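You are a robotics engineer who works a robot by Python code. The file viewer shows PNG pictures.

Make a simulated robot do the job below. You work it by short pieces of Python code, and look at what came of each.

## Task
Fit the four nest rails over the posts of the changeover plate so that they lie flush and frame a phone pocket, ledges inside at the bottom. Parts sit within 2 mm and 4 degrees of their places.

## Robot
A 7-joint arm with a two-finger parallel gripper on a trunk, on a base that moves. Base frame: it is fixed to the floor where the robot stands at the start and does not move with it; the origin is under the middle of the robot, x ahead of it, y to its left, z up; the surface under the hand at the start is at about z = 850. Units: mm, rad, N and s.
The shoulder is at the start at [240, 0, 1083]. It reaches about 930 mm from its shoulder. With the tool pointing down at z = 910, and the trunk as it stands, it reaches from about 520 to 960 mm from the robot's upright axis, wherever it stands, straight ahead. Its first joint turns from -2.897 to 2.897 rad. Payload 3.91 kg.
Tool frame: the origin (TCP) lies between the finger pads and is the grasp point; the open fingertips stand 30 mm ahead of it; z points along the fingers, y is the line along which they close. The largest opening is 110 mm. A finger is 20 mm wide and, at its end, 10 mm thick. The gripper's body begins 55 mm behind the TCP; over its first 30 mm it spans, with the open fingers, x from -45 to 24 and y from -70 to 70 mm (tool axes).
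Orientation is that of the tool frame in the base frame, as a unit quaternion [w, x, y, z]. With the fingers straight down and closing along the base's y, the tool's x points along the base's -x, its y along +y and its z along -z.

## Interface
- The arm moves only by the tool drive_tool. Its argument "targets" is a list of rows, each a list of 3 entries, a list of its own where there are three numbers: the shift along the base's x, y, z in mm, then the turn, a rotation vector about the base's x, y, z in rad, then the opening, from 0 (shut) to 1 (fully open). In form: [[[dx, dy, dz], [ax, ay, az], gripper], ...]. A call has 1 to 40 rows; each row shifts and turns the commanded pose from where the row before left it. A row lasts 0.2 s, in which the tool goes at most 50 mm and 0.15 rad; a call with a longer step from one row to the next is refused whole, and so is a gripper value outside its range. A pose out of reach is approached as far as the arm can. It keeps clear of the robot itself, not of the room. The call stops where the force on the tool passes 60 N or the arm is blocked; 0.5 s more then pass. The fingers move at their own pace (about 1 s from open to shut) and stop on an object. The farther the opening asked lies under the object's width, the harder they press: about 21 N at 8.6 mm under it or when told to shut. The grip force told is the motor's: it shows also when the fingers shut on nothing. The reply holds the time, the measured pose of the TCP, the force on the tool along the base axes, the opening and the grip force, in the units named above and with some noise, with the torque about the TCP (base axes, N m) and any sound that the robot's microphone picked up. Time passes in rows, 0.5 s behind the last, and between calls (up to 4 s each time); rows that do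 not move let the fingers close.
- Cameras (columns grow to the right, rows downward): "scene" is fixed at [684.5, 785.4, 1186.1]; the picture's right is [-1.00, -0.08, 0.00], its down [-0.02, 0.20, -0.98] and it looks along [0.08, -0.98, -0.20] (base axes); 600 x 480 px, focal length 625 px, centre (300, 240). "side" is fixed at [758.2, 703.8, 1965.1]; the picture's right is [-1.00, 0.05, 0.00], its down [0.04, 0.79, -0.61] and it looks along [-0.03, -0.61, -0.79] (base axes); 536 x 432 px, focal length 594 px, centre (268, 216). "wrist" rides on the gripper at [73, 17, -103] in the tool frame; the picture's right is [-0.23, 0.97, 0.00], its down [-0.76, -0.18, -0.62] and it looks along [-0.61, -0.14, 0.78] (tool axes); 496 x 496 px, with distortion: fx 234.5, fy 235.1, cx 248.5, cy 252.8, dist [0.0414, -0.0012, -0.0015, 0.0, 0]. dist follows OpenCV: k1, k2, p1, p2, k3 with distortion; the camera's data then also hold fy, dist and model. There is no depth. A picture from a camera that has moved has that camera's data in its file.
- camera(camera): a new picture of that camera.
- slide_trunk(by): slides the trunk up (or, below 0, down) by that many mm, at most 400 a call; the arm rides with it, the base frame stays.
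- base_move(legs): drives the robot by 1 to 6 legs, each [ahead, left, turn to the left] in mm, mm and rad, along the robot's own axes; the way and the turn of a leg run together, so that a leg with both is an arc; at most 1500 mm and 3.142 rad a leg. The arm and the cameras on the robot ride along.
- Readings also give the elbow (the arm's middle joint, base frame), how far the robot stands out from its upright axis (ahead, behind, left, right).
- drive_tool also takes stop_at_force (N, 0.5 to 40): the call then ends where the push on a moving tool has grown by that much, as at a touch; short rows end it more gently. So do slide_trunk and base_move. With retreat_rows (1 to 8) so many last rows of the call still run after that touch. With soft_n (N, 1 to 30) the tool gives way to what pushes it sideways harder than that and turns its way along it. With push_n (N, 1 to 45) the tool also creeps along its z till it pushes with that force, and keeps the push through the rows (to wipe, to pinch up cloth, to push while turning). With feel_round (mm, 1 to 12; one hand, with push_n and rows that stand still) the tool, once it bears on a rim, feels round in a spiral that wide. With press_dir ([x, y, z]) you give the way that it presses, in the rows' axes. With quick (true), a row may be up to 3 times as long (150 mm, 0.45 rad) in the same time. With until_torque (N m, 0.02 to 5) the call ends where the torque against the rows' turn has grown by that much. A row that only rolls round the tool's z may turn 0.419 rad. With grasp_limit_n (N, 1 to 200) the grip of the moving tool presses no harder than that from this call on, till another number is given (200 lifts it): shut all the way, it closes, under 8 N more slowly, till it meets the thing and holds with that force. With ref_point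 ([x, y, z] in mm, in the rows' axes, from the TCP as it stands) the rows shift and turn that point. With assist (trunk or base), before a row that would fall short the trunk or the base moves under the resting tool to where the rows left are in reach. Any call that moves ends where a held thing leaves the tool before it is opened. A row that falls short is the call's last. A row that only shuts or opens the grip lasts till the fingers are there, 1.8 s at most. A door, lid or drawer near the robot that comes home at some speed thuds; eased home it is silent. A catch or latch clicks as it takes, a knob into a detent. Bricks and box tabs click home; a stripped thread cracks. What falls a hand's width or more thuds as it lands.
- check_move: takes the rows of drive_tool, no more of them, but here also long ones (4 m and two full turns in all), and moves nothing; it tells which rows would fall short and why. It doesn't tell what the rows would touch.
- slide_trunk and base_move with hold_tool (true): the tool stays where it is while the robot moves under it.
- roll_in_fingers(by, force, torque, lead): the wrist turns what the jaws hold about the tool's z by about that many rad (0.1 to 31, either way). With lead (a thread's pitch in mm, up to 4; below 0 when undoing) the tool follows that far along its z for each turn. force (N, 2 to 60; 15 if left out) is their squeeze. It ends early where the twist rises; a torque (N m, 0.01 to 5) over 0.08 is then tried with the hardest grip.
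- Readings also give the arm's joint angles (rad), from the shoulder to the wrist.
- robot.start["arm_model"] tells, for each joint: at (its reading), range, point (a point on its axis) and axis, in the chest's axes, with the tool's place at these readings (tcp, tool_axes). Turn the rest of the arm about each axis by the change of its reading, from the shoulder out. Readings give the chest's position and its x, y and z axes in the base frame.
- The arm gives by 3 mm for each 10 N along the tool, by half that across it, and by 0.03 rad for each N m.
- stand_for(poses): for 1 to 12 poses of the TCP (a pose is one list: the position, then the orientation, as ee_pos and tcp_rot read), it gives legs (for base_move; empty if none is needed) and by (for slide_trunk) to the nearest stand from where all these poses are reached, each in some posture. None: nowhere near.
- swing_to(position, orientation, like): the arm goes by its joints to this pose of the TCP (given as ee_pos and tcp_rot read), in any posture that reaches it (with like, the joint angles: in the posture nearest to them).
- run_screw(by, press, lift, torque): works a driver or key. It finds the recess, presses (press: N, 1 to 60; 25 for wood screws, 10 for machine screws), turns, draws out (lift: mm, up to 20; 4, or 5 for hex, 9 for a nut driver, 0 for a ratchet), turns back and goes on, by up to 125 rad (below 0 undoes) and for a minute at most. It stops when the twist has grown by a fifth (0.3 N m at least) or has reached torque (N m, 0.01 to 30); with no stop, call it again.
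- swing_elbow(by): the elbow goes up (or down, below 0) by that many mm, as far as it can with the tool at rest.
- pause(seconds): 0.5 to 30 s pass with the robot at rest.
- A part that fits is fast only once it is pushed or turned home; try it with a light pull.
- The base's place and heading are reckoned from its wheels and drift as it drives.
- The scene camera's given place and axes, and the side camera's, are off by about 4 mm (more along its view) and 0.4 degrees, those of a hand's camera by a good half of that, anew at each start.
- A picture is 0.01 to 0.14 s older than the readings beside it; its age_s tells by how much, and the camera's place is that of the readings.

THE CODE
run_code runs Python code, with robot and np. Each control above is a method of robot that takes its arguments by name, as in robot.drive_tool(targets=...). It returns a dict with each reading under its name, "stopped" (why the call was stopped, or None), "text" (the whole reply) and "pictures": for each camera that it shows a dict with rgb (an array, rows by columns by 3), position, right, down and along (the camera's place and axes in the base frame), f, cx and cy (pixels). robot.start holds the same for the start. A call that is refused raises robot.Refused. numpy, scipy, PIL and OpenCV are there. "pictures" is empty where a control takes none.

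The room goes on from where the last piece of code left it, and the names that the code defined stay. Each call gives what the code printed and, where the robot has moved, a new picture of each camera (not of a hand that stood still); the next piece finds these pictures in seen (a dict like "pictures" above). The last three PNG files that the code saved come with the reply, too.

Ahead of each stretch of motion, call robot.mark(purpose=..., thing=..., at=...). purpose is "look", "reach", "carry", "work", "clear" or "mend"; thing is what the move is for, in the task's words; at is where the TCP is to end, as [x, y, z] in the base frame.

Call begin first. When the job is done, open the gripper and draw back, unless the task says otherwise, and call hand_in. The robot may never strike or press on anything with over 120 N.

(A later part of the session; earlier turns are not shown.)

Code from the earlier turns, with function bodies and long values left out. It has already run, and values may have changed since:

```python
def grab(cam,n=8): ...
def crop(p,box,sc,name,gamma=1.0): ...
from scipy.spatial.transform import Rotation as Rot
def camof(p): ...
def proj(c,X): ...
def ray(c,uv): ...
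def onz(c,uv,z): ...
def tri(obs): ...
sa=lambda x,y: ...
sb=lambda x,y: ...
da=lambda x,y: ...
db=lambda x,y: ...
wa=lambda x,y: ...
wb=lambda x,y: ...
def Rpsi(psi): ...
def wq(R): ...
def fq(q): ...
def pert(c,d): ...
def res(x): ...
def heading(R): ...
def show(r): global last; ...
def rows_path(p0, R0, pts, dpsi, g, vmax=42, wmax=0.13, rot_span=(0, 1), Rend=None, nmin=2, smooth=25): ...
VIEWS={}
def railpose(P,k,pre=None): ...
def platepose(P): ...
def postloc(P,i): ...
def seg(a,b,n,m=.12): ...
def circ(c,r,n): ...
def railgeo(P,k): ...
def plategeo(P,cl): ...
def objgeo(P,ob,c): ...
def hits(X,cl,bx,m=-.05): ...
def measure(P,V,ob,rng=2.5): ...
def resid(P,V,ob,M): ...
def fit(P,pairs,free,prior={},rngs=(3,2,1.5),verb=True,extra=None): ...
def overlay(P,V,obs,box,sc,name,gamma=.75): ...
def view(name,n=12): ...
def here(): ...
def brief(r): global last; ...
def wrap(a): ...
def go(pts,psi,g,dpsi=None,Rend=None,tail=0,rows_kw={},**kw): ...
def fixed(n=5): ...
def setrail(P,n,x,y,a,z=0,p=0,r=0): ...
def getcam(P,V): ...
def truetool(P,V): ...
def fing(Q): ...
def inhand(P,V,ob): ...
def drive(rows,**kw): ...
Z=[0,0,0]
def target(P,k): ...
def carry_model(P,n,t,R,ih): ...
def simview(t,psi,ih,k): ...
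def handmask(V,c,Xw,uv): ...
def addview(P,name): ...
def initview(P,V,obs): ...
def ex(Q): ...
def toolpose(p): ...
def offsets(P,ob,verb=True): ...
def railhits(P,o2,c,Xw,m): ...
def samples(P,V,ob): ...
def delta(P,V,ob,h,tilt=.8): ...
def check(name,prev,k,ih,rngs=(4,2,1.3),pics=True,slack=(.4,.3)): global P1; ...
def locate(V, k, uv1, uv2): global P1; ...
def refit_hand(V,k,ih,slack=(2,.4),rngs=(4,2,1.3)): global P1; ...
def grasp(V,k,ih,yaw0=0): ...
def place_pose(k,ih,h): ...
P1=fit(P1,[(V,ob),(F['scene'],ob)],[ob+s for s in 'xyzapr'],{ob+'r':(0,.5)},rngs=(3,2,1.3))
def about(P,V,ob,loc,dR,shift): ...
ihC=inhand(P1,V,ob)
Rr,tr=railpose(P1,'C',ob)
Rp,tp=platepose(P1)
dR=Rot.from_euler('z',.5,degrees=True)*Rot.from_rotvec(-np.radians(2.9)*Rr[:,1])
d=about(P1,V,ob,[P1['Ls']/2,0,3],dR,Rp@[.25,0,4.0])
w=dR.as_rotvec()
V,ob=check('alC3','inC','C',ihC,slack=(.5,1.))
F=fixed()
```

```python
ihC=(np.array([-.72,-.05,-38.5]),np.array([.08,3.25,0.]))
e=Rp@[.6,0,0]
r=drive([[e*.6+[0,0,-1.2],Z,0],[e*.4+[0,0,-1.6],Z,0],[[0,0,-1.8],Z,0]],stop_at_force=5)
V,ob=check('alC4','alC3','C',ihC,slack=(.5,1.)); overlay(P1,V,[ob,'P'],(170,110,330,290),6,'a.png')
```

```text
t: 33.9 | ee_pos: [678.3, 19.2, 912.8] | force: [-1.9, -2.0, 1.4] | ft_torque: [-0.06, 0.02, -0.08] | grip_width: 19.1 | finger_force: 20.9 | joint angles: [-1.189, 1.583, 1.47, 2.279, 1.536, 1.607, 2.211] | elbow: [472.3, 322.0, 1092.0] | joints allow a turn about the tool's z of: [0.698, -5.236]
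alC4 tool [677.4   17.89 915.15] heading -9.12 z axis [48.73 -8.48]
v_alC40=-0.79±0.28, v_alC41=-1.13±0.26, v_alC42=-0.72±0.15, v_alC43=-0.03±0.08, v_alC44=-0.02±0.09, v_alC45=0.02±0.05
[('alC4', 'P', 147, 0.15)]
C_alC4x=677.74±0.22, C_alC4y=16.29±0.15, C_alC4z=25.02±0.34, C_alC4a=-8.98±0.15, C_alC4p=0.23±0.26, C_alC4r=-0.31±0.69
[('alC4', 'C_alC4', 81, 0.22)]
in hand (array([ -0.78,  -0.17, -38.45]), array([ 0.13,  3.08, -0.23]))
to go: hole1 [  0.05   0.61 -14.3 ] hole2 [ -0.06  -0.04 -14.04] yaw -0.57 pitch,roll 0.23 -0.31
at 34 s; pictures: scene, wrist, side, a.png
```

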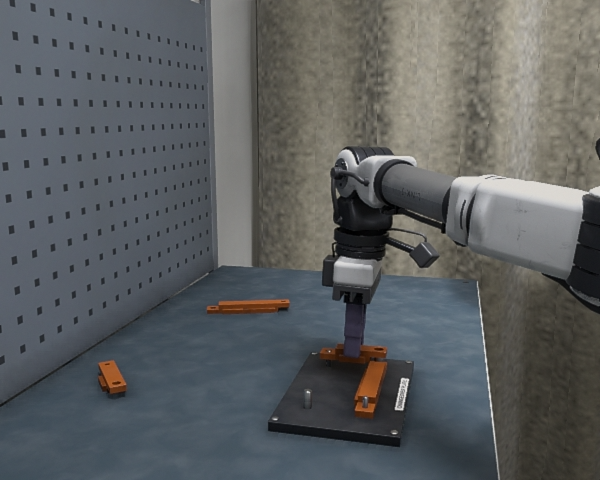

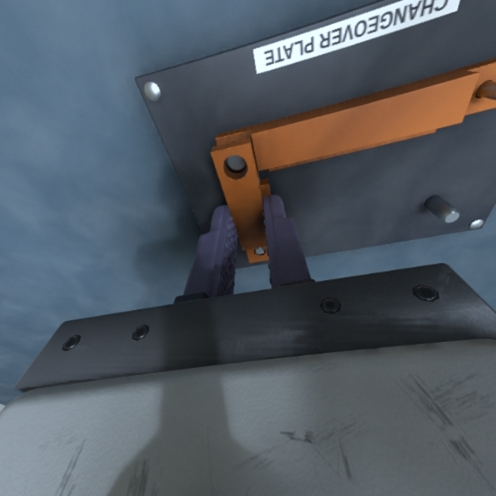

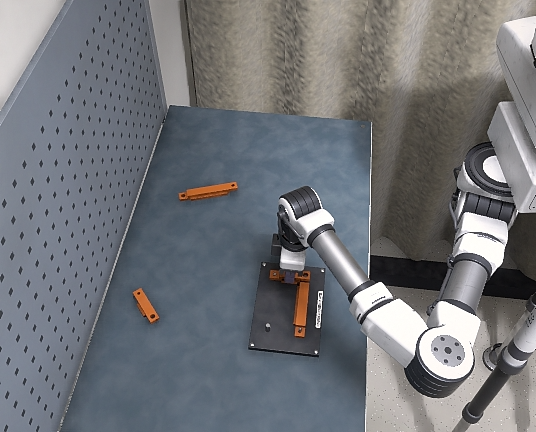

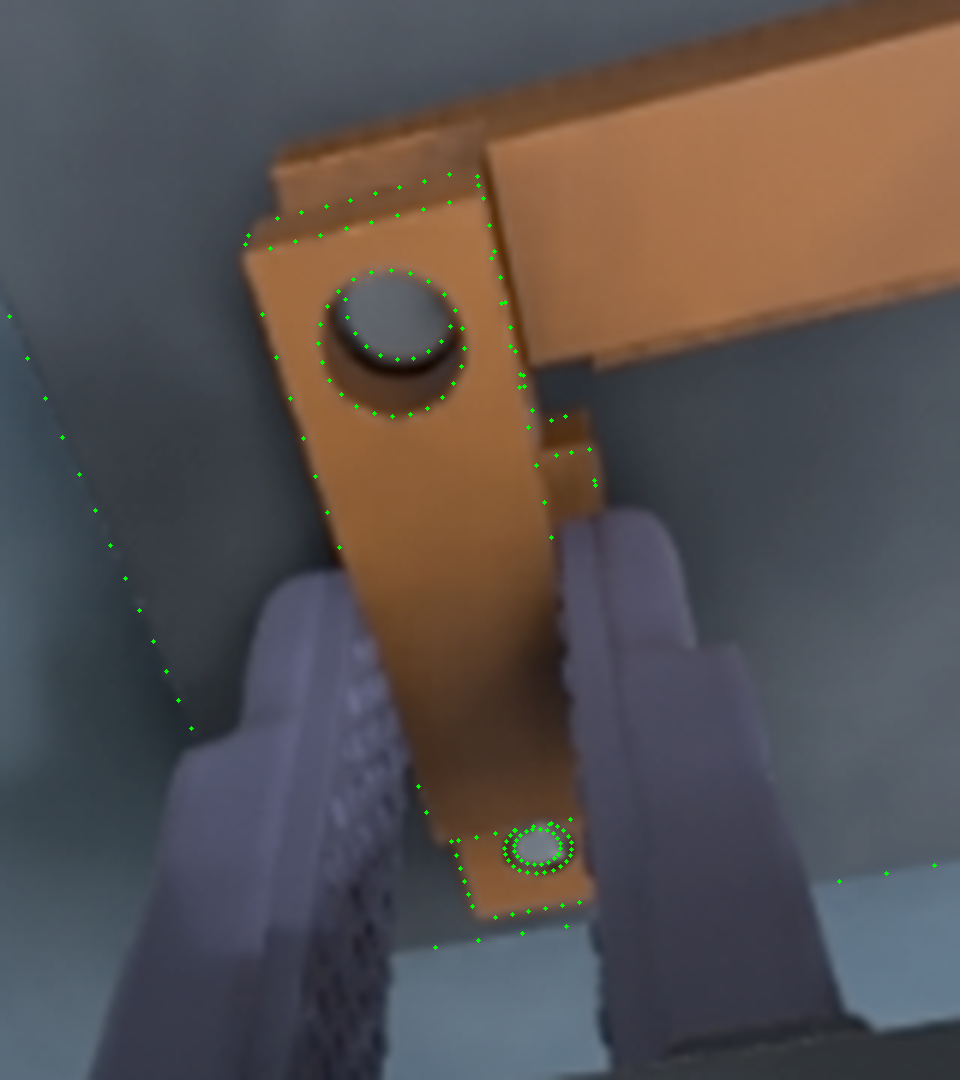

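```python
robot.mark(purpose='work',thing='first short nest rail',at=[677,17,901])
r=drive([[[0,-.1,-.7],[0,0,-.005],0],[[0,0,-1.8],Z,0],[[0,0,-2.5],Z,0],[[0,0,-2.5],Z,0]],stop_at_force=5)
V,ob=check('alC5','alC4','C',ihC,slack=(.5,1.)); overlay(P1,V,[ob,'P'],(170,110,330,290),6,'a.png')
```

```text
t: 35.0 | ee_pos: [678.6, 18.2, 907.0] | force: [-5.5, -2.4, 1.6] | ft_torque: [-0.1, 0.19, -0.12] | grip_width: 19.1 | finger_force: 21.2 | joint angles: [-1.189, 1.576, 1.487, 2.278, 1.548, 1.6, 2.215] | elbow: [471.3, 321.3, 1086.5] | joints allow a turn about the tool's z of: [0.698, -5.236]
alC5 tool [677.51  17.15 907.37] heading -9.21 z axis [47.2  -9.74]
v_alC50=-0.76±0.26, v_alC51=-0.27±0.24, v_alC52=0.65±0.14, v_alC53=-0.03±0.08, v_alC54=0.01±0.09, v_alC55=0.03±0.05
[('alC5', 'P', 142, 0.13)]
C_alC5x=677.77±0.23, C_alC5y=16.38±0.17, C_alC5z=18.65±0.35, C_alC5a=-9.07±0.16, C_alC5p=0.26±0.29, C_alC5r=-0.49±0.74
[('alC5', 'C_alC5', 76, 0.24)]
in hand (array([ -0.76,  -0.17, -38.41]), array([ 0.11,  3.02, -0.34]))
to go: hole1 [ 0.01  0.47 -7.95] hole2 [-0.08 -0.07 -7.65] yaw -0.48 pitch,roll 0.26 -0.49
at 35 s; pictures: scene, wrist, side, a.png
```

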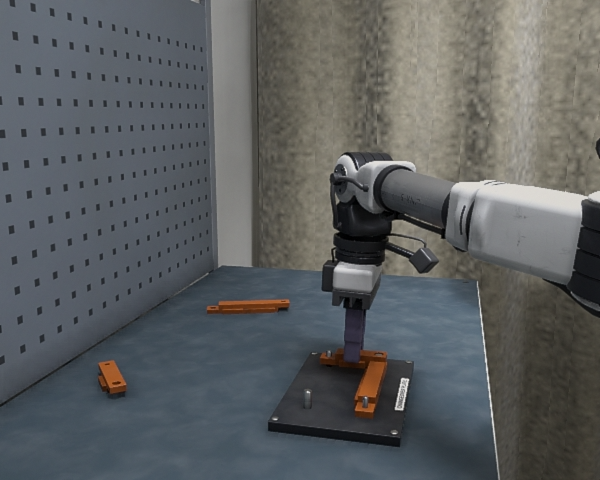

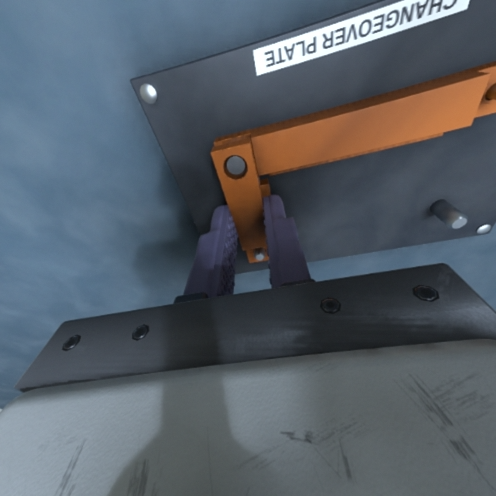

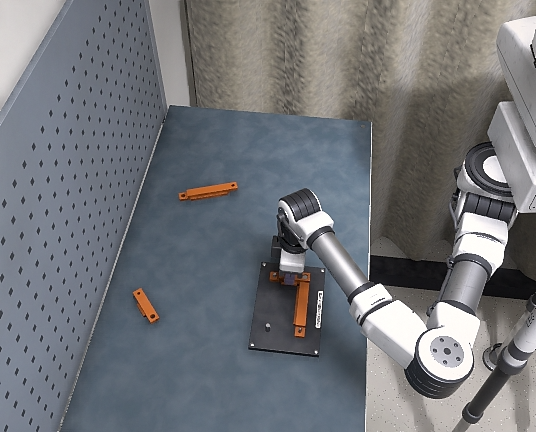

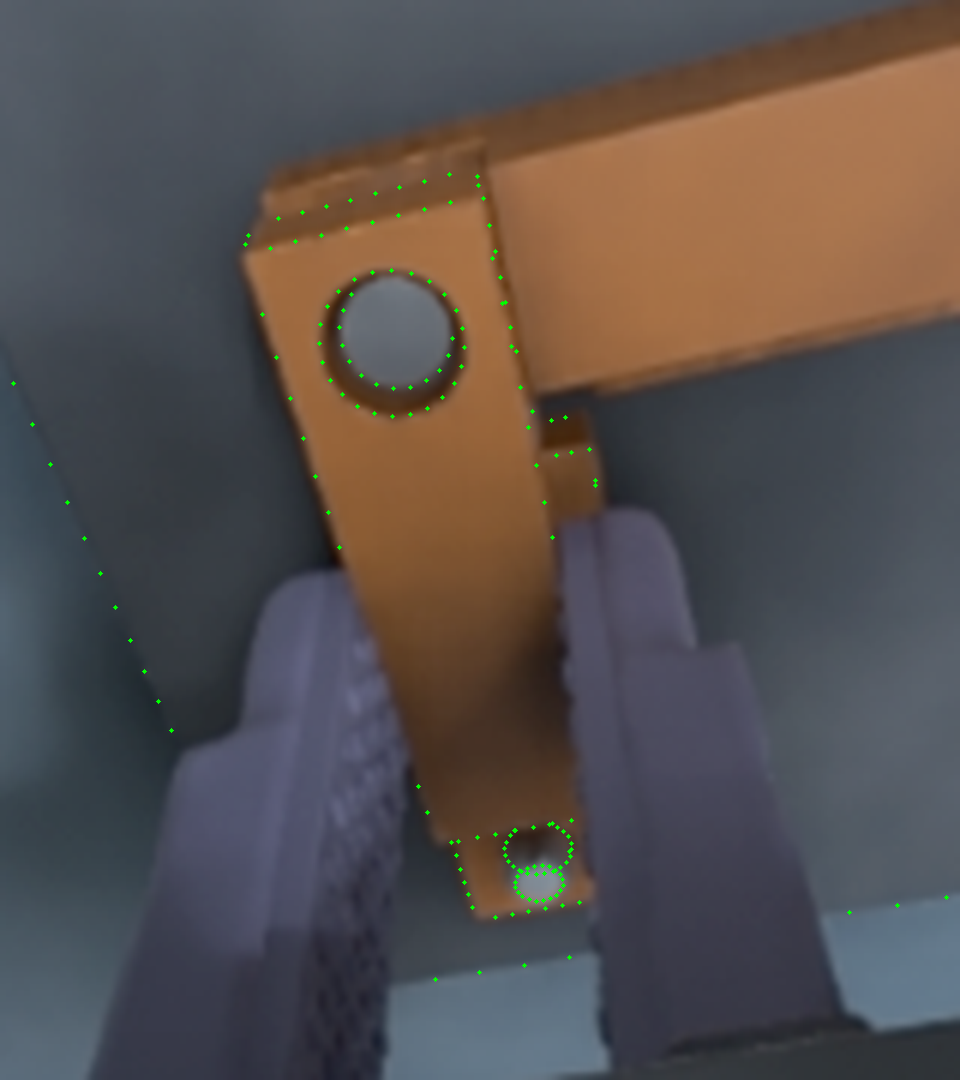

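```python
r=drive([[[-.3,-.15,-2.5],[0,0,-.002],0],[[-.3,-.1,-3],Z,0],[[0,0,-2.5],Z,0],[[0,0,-1.7],Z,0]],stop_at_force=14)
V,ob=check('inC2','alC5','C',ihC,slack=(.5,1.)); overlay(P1,V,[ob,'P'],(170,110,330,290),6,'a.png')
F=fixed(); crop(F['scene'],(305,325,405,385),12,'b.png',.6)
```

```text
t: 36.0 | ee_pos: [678.3, 19.2, 900.3] | force: [0.2, 0.6, 13.0] | ft_torque: [-0.1, 0.02, -0.05] | grip_width: 19.4 | finger_force: 21.6 | joint angles: [-1.192, 1.569, 1.504, 2.286, 1.573, 1.59, 2.208] | elbow: [472.6, 324.0, 1082.1] | joints allow a turn about the tool's z of: [0.698, -5.236]
inC2 tool [677.86  17.69 901.58] heading -9.02 z axis [54.77 -7.75]
v_inC20=-1.27±0.24, v_inC21=-0.77±0.23, v_inC22=-0.18±0.13, v_inC23=-0.06±0.08, v_inC24=0.04±0.09, v_inC25=-0.03±0.05
[('inC2', 'P', 153, 0.16)]
C_inC2x=677.58±0.25, C_inC2y=16.62±0.19, C_inC2z=12.21±0.38, C_inC2a=-9.17±0.18, C_inC2p=-0.22±0.33, C_inC2r=0.52±0.82
[('inC2', 'C_inC2', 63, 0.32)]
in hand (array([ -1.  ,   0.  , -38.22]), array([-0.13,  2.92,  0.52]))
to go: hole1 [ 0.19  0.17 -1.24] hole2 [ 0.12 -0.25 -1.49] yaw -0.38 pitch,roll -0.22 0.52
at 36 s; pictures: scene, wrist, side, a.png, b.png
```

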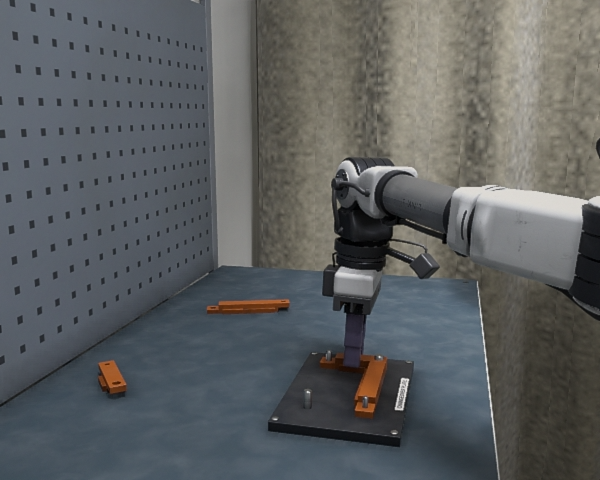

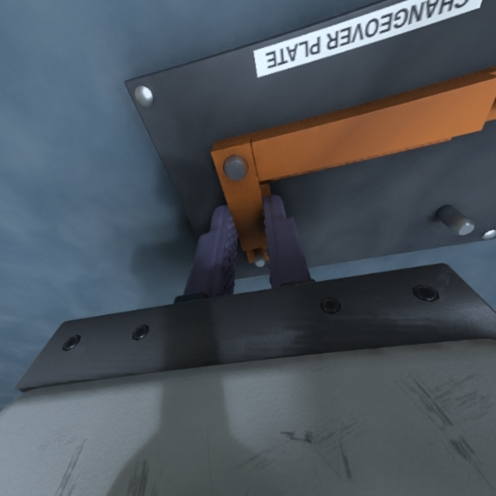

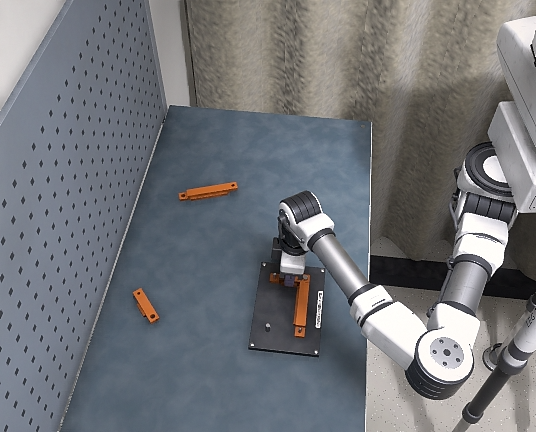

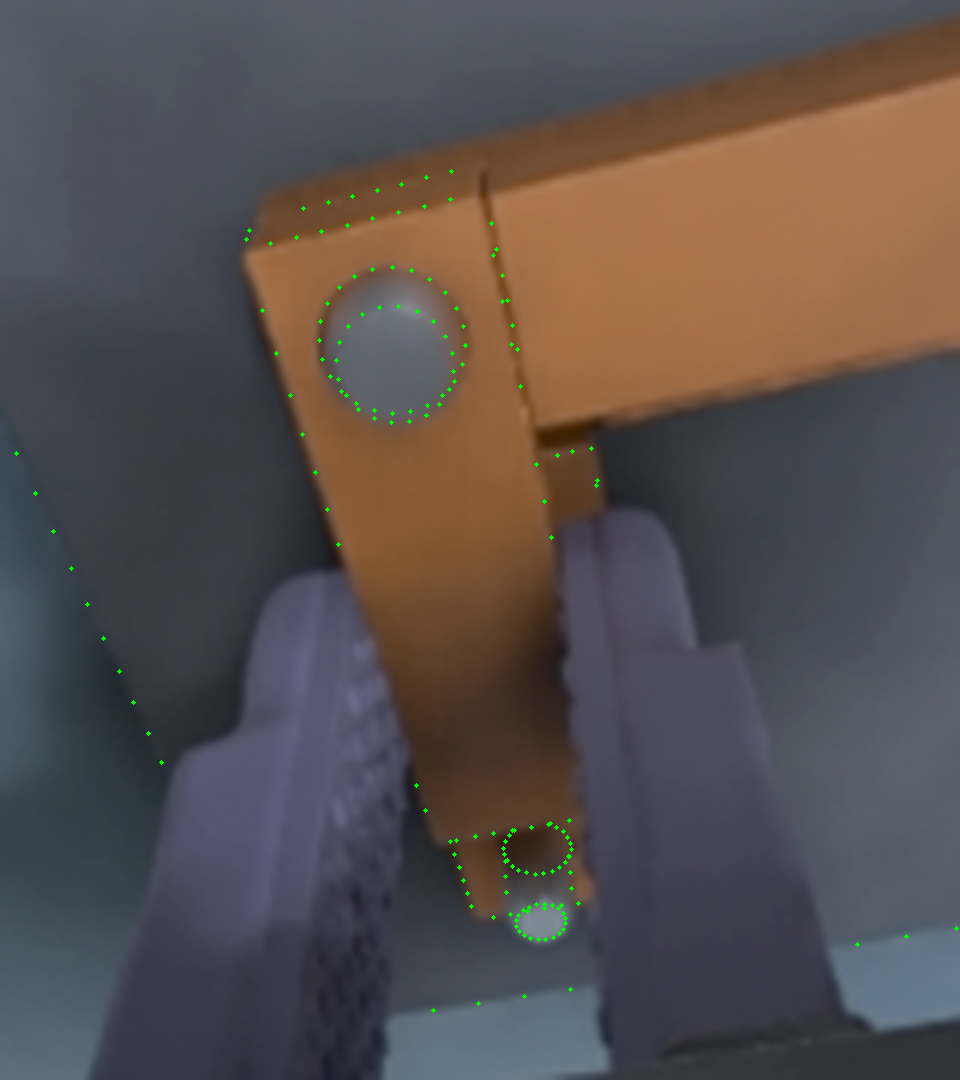

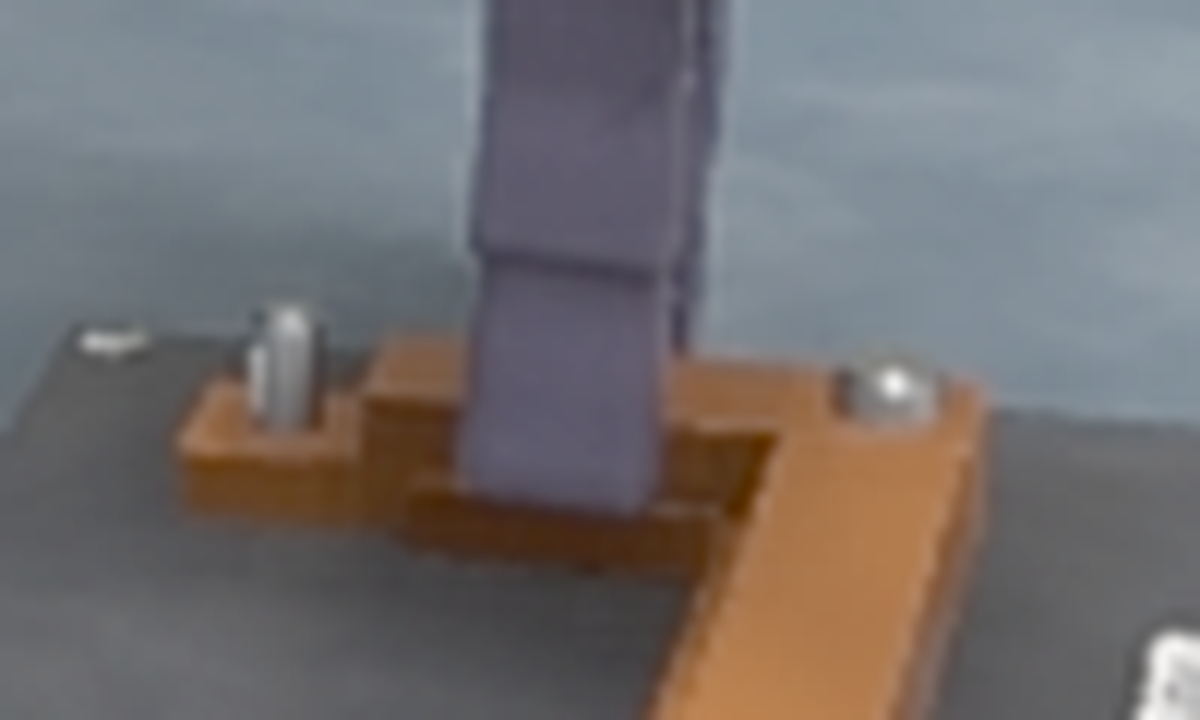

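```python
tC,aC=target(P1,'C'); setrail(P1,'Cp',tC[0],tC[1],aC,12.1); placed=['Ap','Cp']
robot.mark(purpose='clear',thing='first short nest rail',at=[677,17,942])
r=drive([[[0,0,3],Z,0],[Z,Z,.36]])
tg=np.array([P1['Bx']+1,P1['By']+1,905.])
robot.mark(purpose='reach',thing='second long nest rail',at=[tg[0],tg[1],889.5])
t,R=here()
r=go([t+[0,0,48],[tg[0]-6,tg[1]+9,942],tg],P1['Ba'],.36,rows_kw=dict(vmax=40,smooth=22,rot_span=(.1,.9)))
V=view('preB'); overlay(P1,V,['B'],(130,0,370,310),4,'a.png')
```

```text
t: 36.9 | ee_pos: [677.7, 18.1, 899.6] | force: [0.2, -0.3, -0.9] | ft_torque: [-0.02, 0.03, -0.01] | grip_width: 40.0 | finger_force: 0.1 | joint angles: [-1.192, 1.569, 1.504, 2.288, 1.574, 1.588, 2.206] | elbow: [467.9, 326.4, 1082.0] | joints allow a turn about the tool's z of: [0.698, -5.236]
t: 39.8 | ee_pos: [864.7, -252.6, 904.1] | force: [0.0, -0.2, 0.3] | ft_torque: [0.0, -0.04, -0.01] | grip_width: 40.0 | finger_force: 0.0 | joint angles: [-0.223, 1.634, 1.581, 1.304, 1.504, 1.583, 1.902] | elbow: [663.9, 46.5, 1109.5] | joints allow a turn about the tool's z of: [1.047, -4.887]
preB tool [ 862.22 -252.92  903.79] heading 9.24 z axis [-6.48  5.2 ]
at 40 s; pictures: scene, wrist, side, a.png
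```

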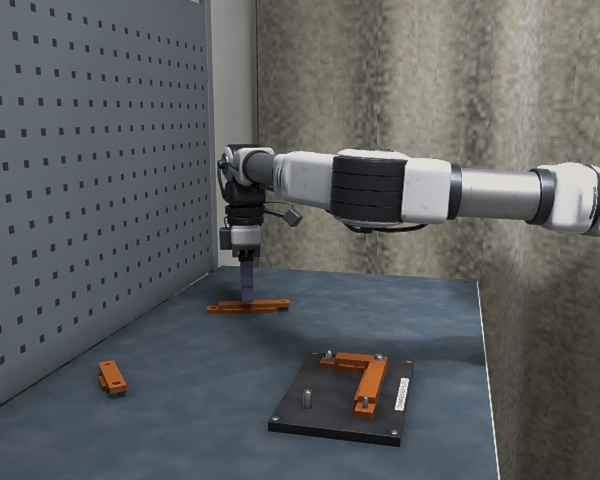

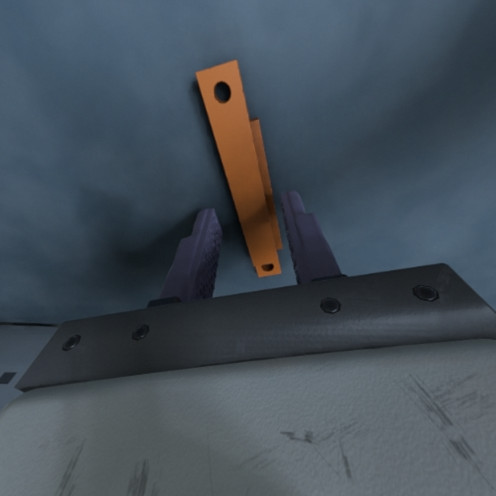

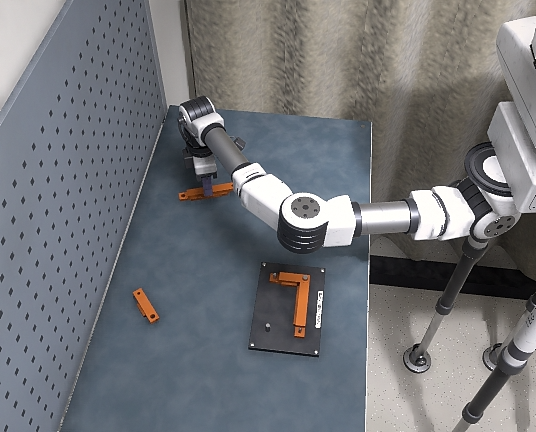

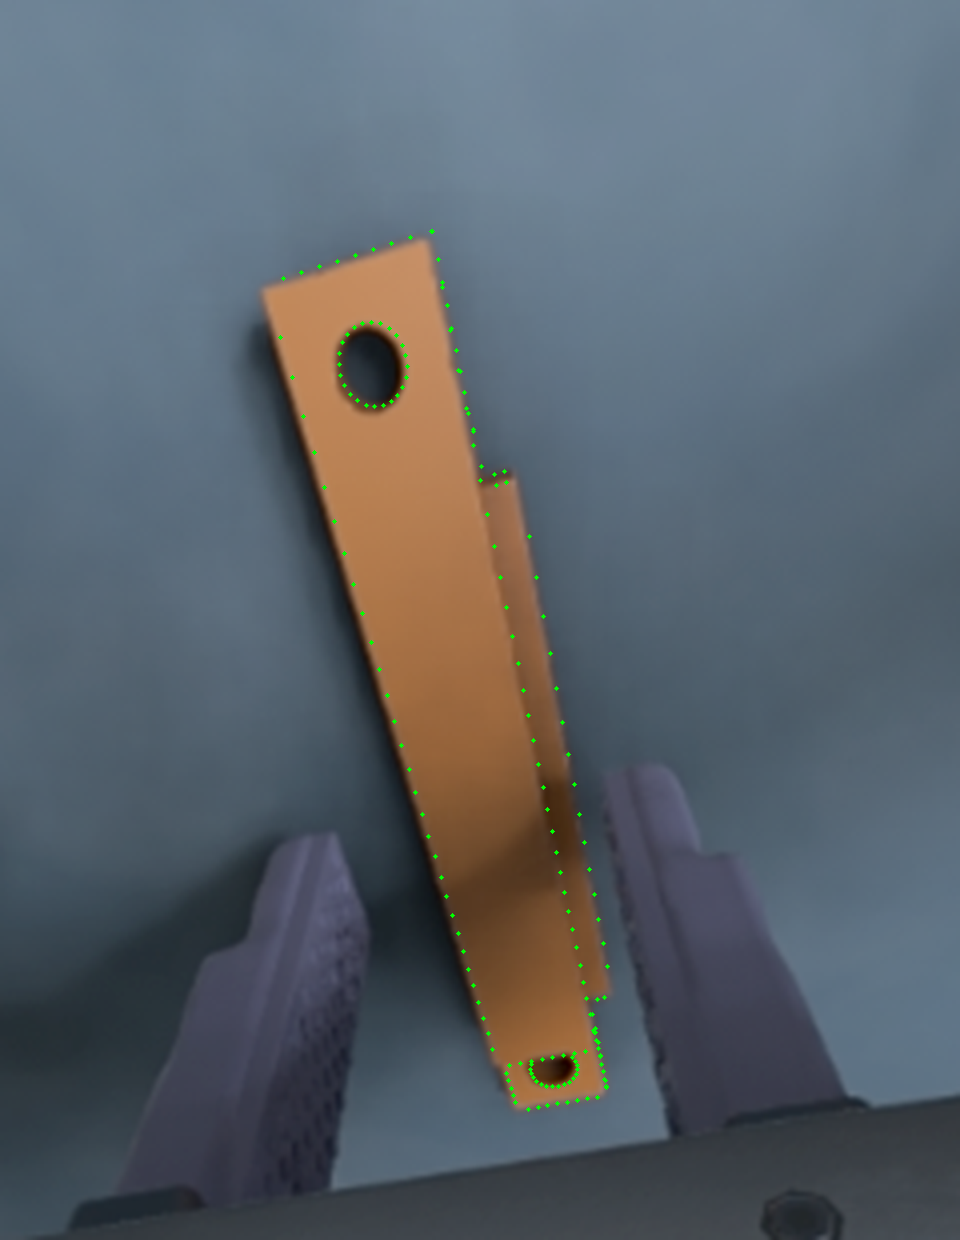

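```python
P1['h4']=5.1; P1['h1']=4.12
ob,ih=locate(V,'B',(130+370/4,367/4),(130+553/4,1069/4))
ihB=grasp(V,'B',ih)
```

```text
B_preBx=860.64±0.06, B_preBy=-251.77±0.06, B_preBz=-0.75±0.22, B_preBa=9.69±0.05, B_preBp=0.16±0.13, B_preBr=0.04±0.15
[('preB', 'B_preB', 135, 0.17)]
rel. to hand (array([ -1.07,   1.06, -53.59]), array([ 0.45, -0.16, -0.32]))
t: 40.7 | ee_pos: [860.2, -249.6, 888.9] | force: [-0.3, -0.6, 0.1] | ft_torque: [-0.03, 0.0, -0.04] | grip_width: 31.0 | finger_force: 0.1 | joint angles: [-0.236, 1.614, 1.597, 1.328, 1.52, 1.562, 1.881] | elbow: [660.3, 51.4, 1098.4] | joints allow a turn about the tool's z of: [1.047, -4.887]
atB tool [ 860.25 -250.09  889.36] heading 9.87 z axis [-5.68  5.29]
B_atBx=861.95±0.06, B_atBy=-251.43±0.07, B_atBz=-0.13±0.31, B_atBa=9.82±0.06, B_atBp=0.14±0.14, B_atBr=0.05±0.16
[('atB', 'B_atB', 99, 0.14)]
rel. to hand (array([  1.63,  -1.84, -38.5 ]), array([-0.04, -0.13, -0.3 ])) True
t: 41.5 | ee_pos: [860.2, -249.6, 889.0] | force: [-0.6, -0.4, 0.2] | mean force: [-0.18, -0.13, 0.18] | ft_torque: [-0.04, 0.02, -0.02] | grip_width: 19.0 | finger_force: 21.0 | joint angles: [-0.236, 1.614, 1.597, 1.326, 1.518, 1.564, 1.883] | elbow: [660.3, 51.4, 1098.4] | joints allow a turn about the tool's z of: [1.047, -4.887]
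gripB tool [ 860.2  -250.03  889.42] heading 9.86 z axis [-6.18  5.09]
B_gripBx=861.68±0.06, B_gripBy=-249.67±0.07, B_gripBz=-0.24±0.23, B_gripBa=9.67±0.06, B_gripBp=0.25±0.13, B_gripBr=0.07±0.16
[('gripB', 'B_gripB', 93, 0.13)]
rel. to hand (array([  1.72,  -0.13, -38.68]), array([-0.19, -0.05, -0.28])) True
at 42 s; pictures: scene, wrist, side, a.png
```

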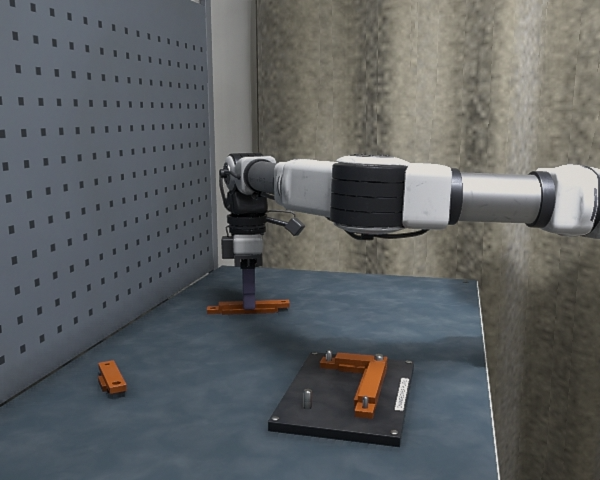

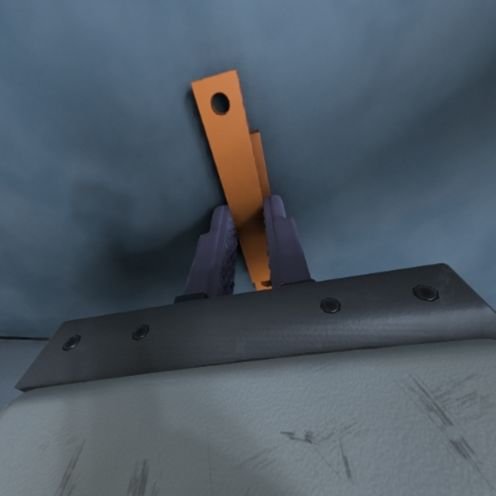

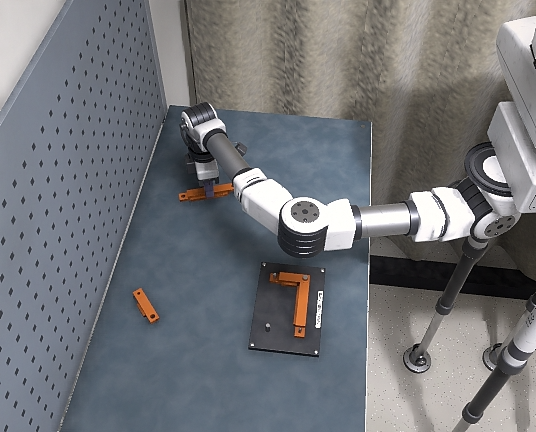

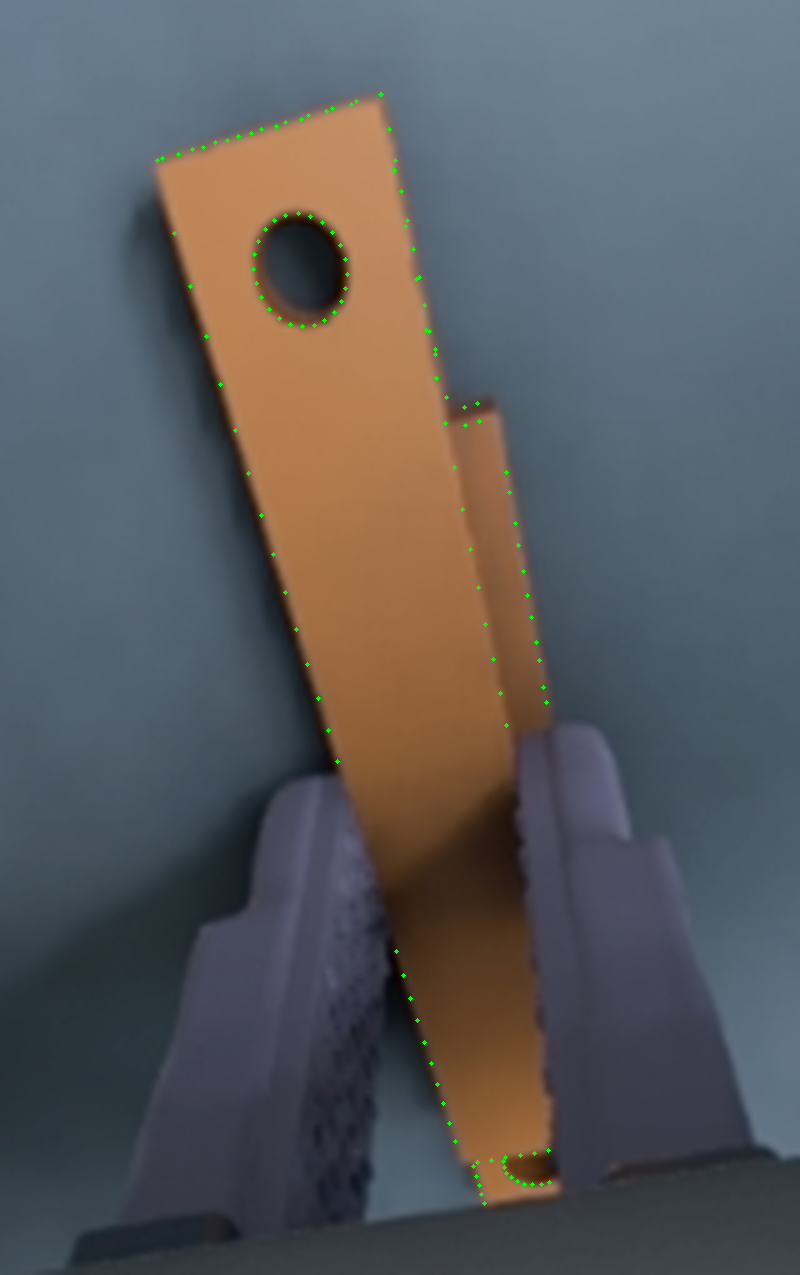

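```python
tg,Rg=place_pose('B',ihB,36)
robot.mark(purpose='carry',thing='second long nest rail',at=(tg-[0,0,35]).tolist())
t,R=here()
r=go([t+[-2,3,55],[tg[0]+6,tg[1]-15,958],tg],None,0,Rend=Rg,rows_kw=dict(vmax=40,smooth=22,rot_span=(.05,.92)))
V,ob=check('hovB','inA2','B',ihB,rngs=(7,4,2,1.3))
overlay(P1,V,[ob,'P'],(100,0,496,310),4,'a.png')
```

```text
t: 44.5 | ee_pos: [722.1, 74.8, 935.2] | force: [-0.2, 0.4, -0.2] | ft_torque: [0.03, -0.01, -0.01] | grip_width: 19.0 | finger_force: 20.8 | joint angles: [-1.216, 1.672, 1.477, 2.07, 1.429, 1.607, 0.873] | elbow: [460.3, 324.6, 1122.9] | joints allow a turn about the tool's z of: [2.094, -4.014]
hovB tool [721.32  74.42 936.41] heading 80.76 z axis [-6.68 -2.97]
v_hovB0=-0.73±0.34, v_hovB1=-1.40±0.29, v_hovB2=-0.33±0.23, v_hovB3=-0.07±0.09, v_hovB4=0.06±0.10, v_hovB5=-0.01±0.06
[('hovB', 'P', 86, 0.19)]
B_hovBx=720.51±0.08, B_hovBy=74.38±0.06, B_hovBz=46.66±0.22, B_hovBa=80.56±0.06, B_hovBp=0.50±0.17, B_hovBr=0.19±0.27
[('hovB', 'B_hovB', 93, 0.13)]
in hand (array([  1.7 ,  -0.06, -38.44]), array([-0.19,  0.19, -0.2 ]))
to go: hole1 [ -0.18  -2.33 -36.34] hole2 [  0.06  -2.37 -35.27] yaw -0.12 pitch,roll 0.5 0.19
at 45 s; pictures: scene, wrist, side, a.png
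```

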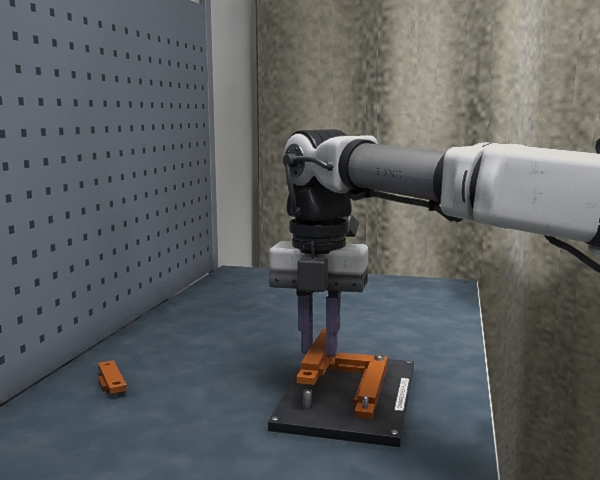

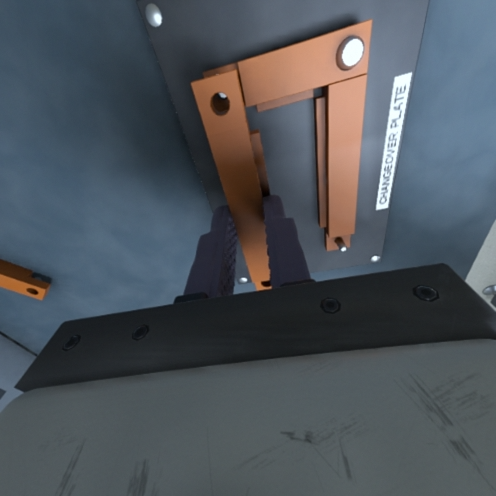

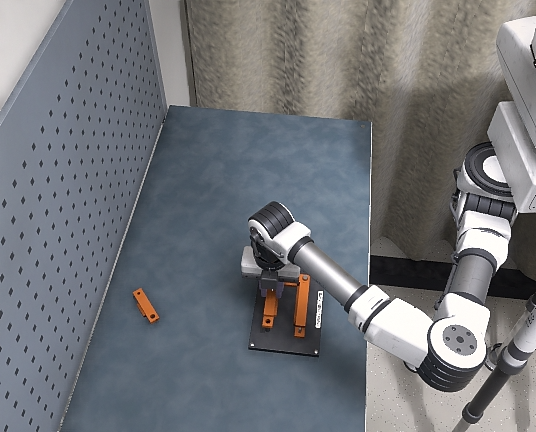

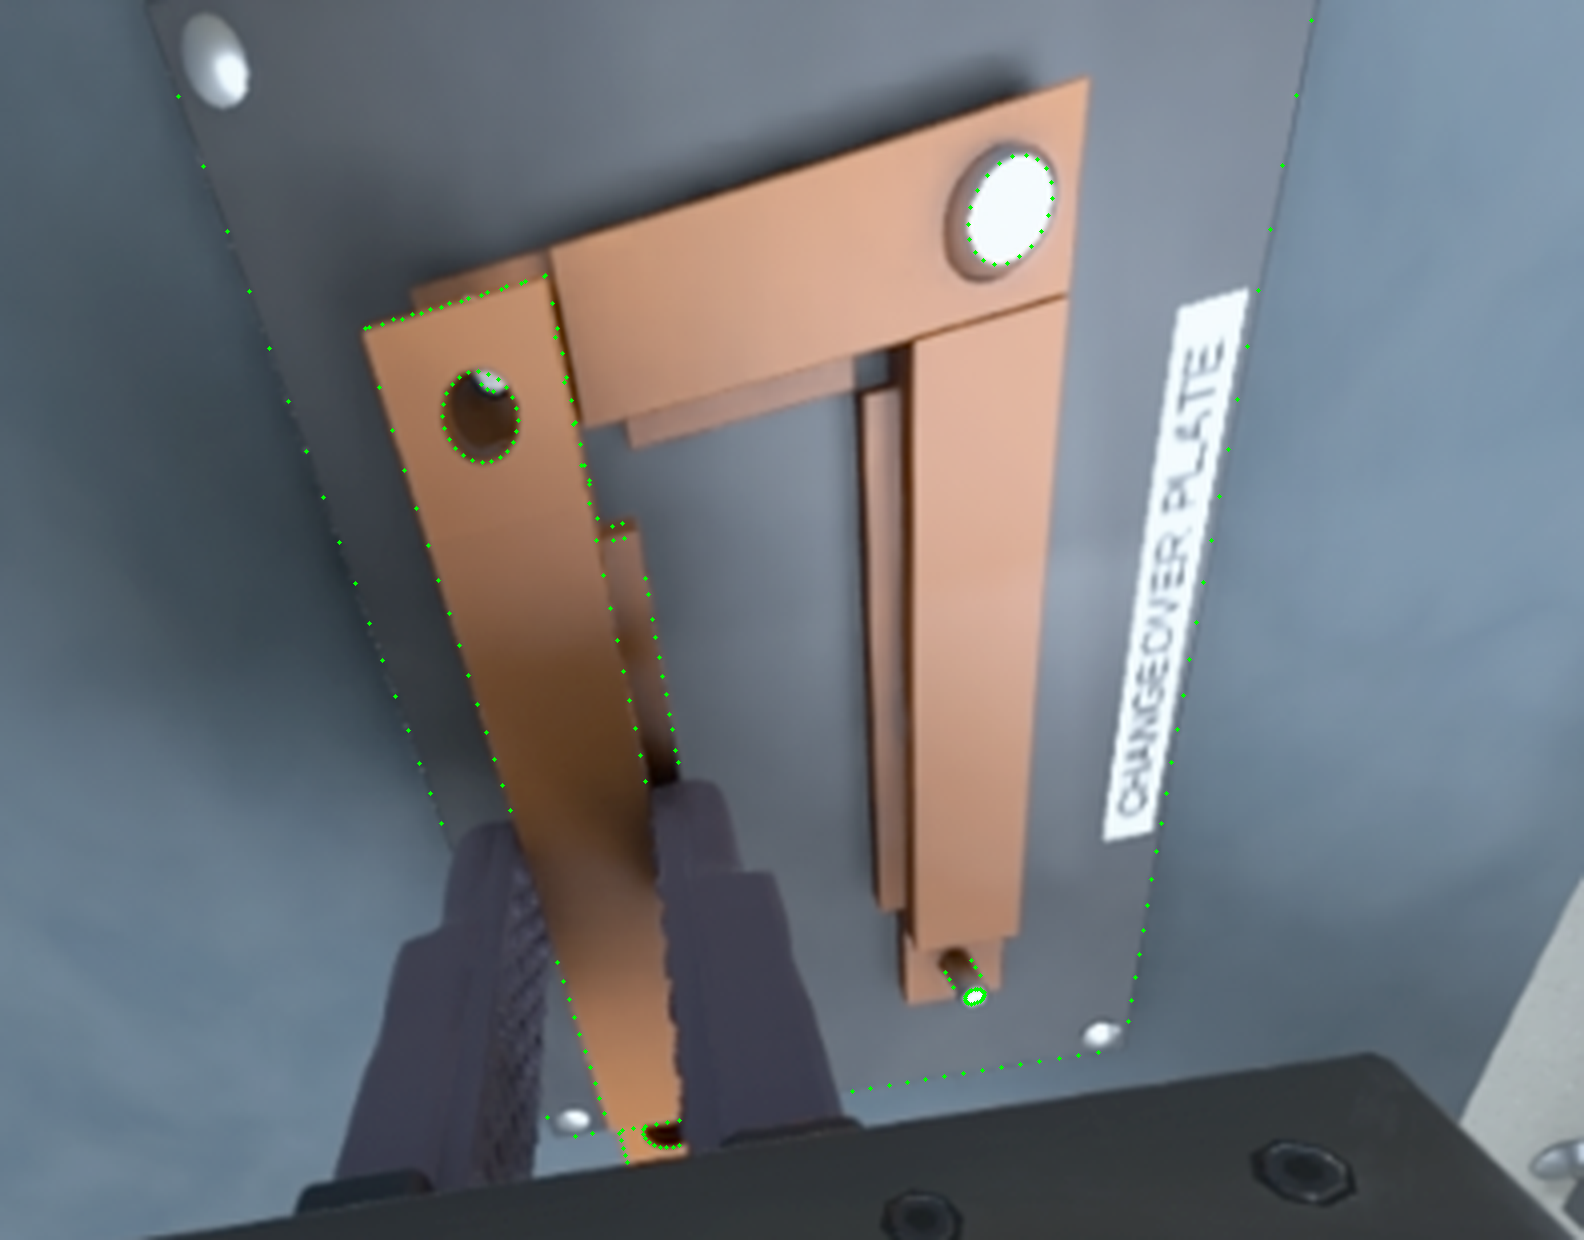

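```python
ihB=(np.array([1.7,-.1,-38.55]),np.array([-.19,.08,-.24]))
d,w=delta(P1,V,ob,24.2,tilt=.6); d=d+Rp@[.28,0,0]; w=w+[0,0,np.radians(.26)]; print(d,w*1000)
r=drive([[d*[.55,.45,.4],w*.55,0],[d*[.35,.3,.4],w*.35,0],[d*[0,0,.2],Z,0]],stop_at_force=4)
V,ob=check('alB','hovB','B',ihB); overlay(P1,V,[ob,'P'],(100,0,496,310),4,'a.png')
```

```text
[  0.11  -2.58 -11.61] [ 4.8  -2.83  2.54]
t: 45.5 | ee_pos: [721.0, 71.2, 922.5] | force: [-0.1, -0.2, 0.0] | ft_torque: [0.01, 0.03, 0.0] | grip_width: 19.0 | finger_force: 21.7 | joint angles: [-1.21, 1.665, 1.501, 2.087, 1.461, 1.59, 0.853] | elbow: [466.2, 322.1, 1117.2] | joints allow a turn about the tool's z of: [2.094, -4.014]
alB tool [721.78  70.9  923.02] heading 80.82 z axis [1.5  8.27]
v_alB0=-1.44±0.31, v_alB1=-1.52±0.26, v_alB2=1.10±0.19, v_alB3=-0.06±0.09, v_alB4=0.15±0.10, v_alB5=-0.04±0.05
[('alB', 'P', 85, 0.17)]
B_alBx=720.28±0.08, B_alBy=71.13±0.06, B_alBz=34.85±0.22, B_alBa=80.58±0.07, B_alBp=-0.12±0.17, B_alBr=-0.04±0.27
[('alB', 'B_alB', 93, 0.12)]
in hand (array([  1.63,  -0.04, -38.32]), array([-0.21,  0.28, -0.16]))
to go: hole1 [  0.03   0.92 -23.87] hole2 [  0.3    0.87 -24.13] yaw -0.13 pitch,roll -0.12 -0.04
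at 46 s; pictures: scene, wrist, side, a.png
```

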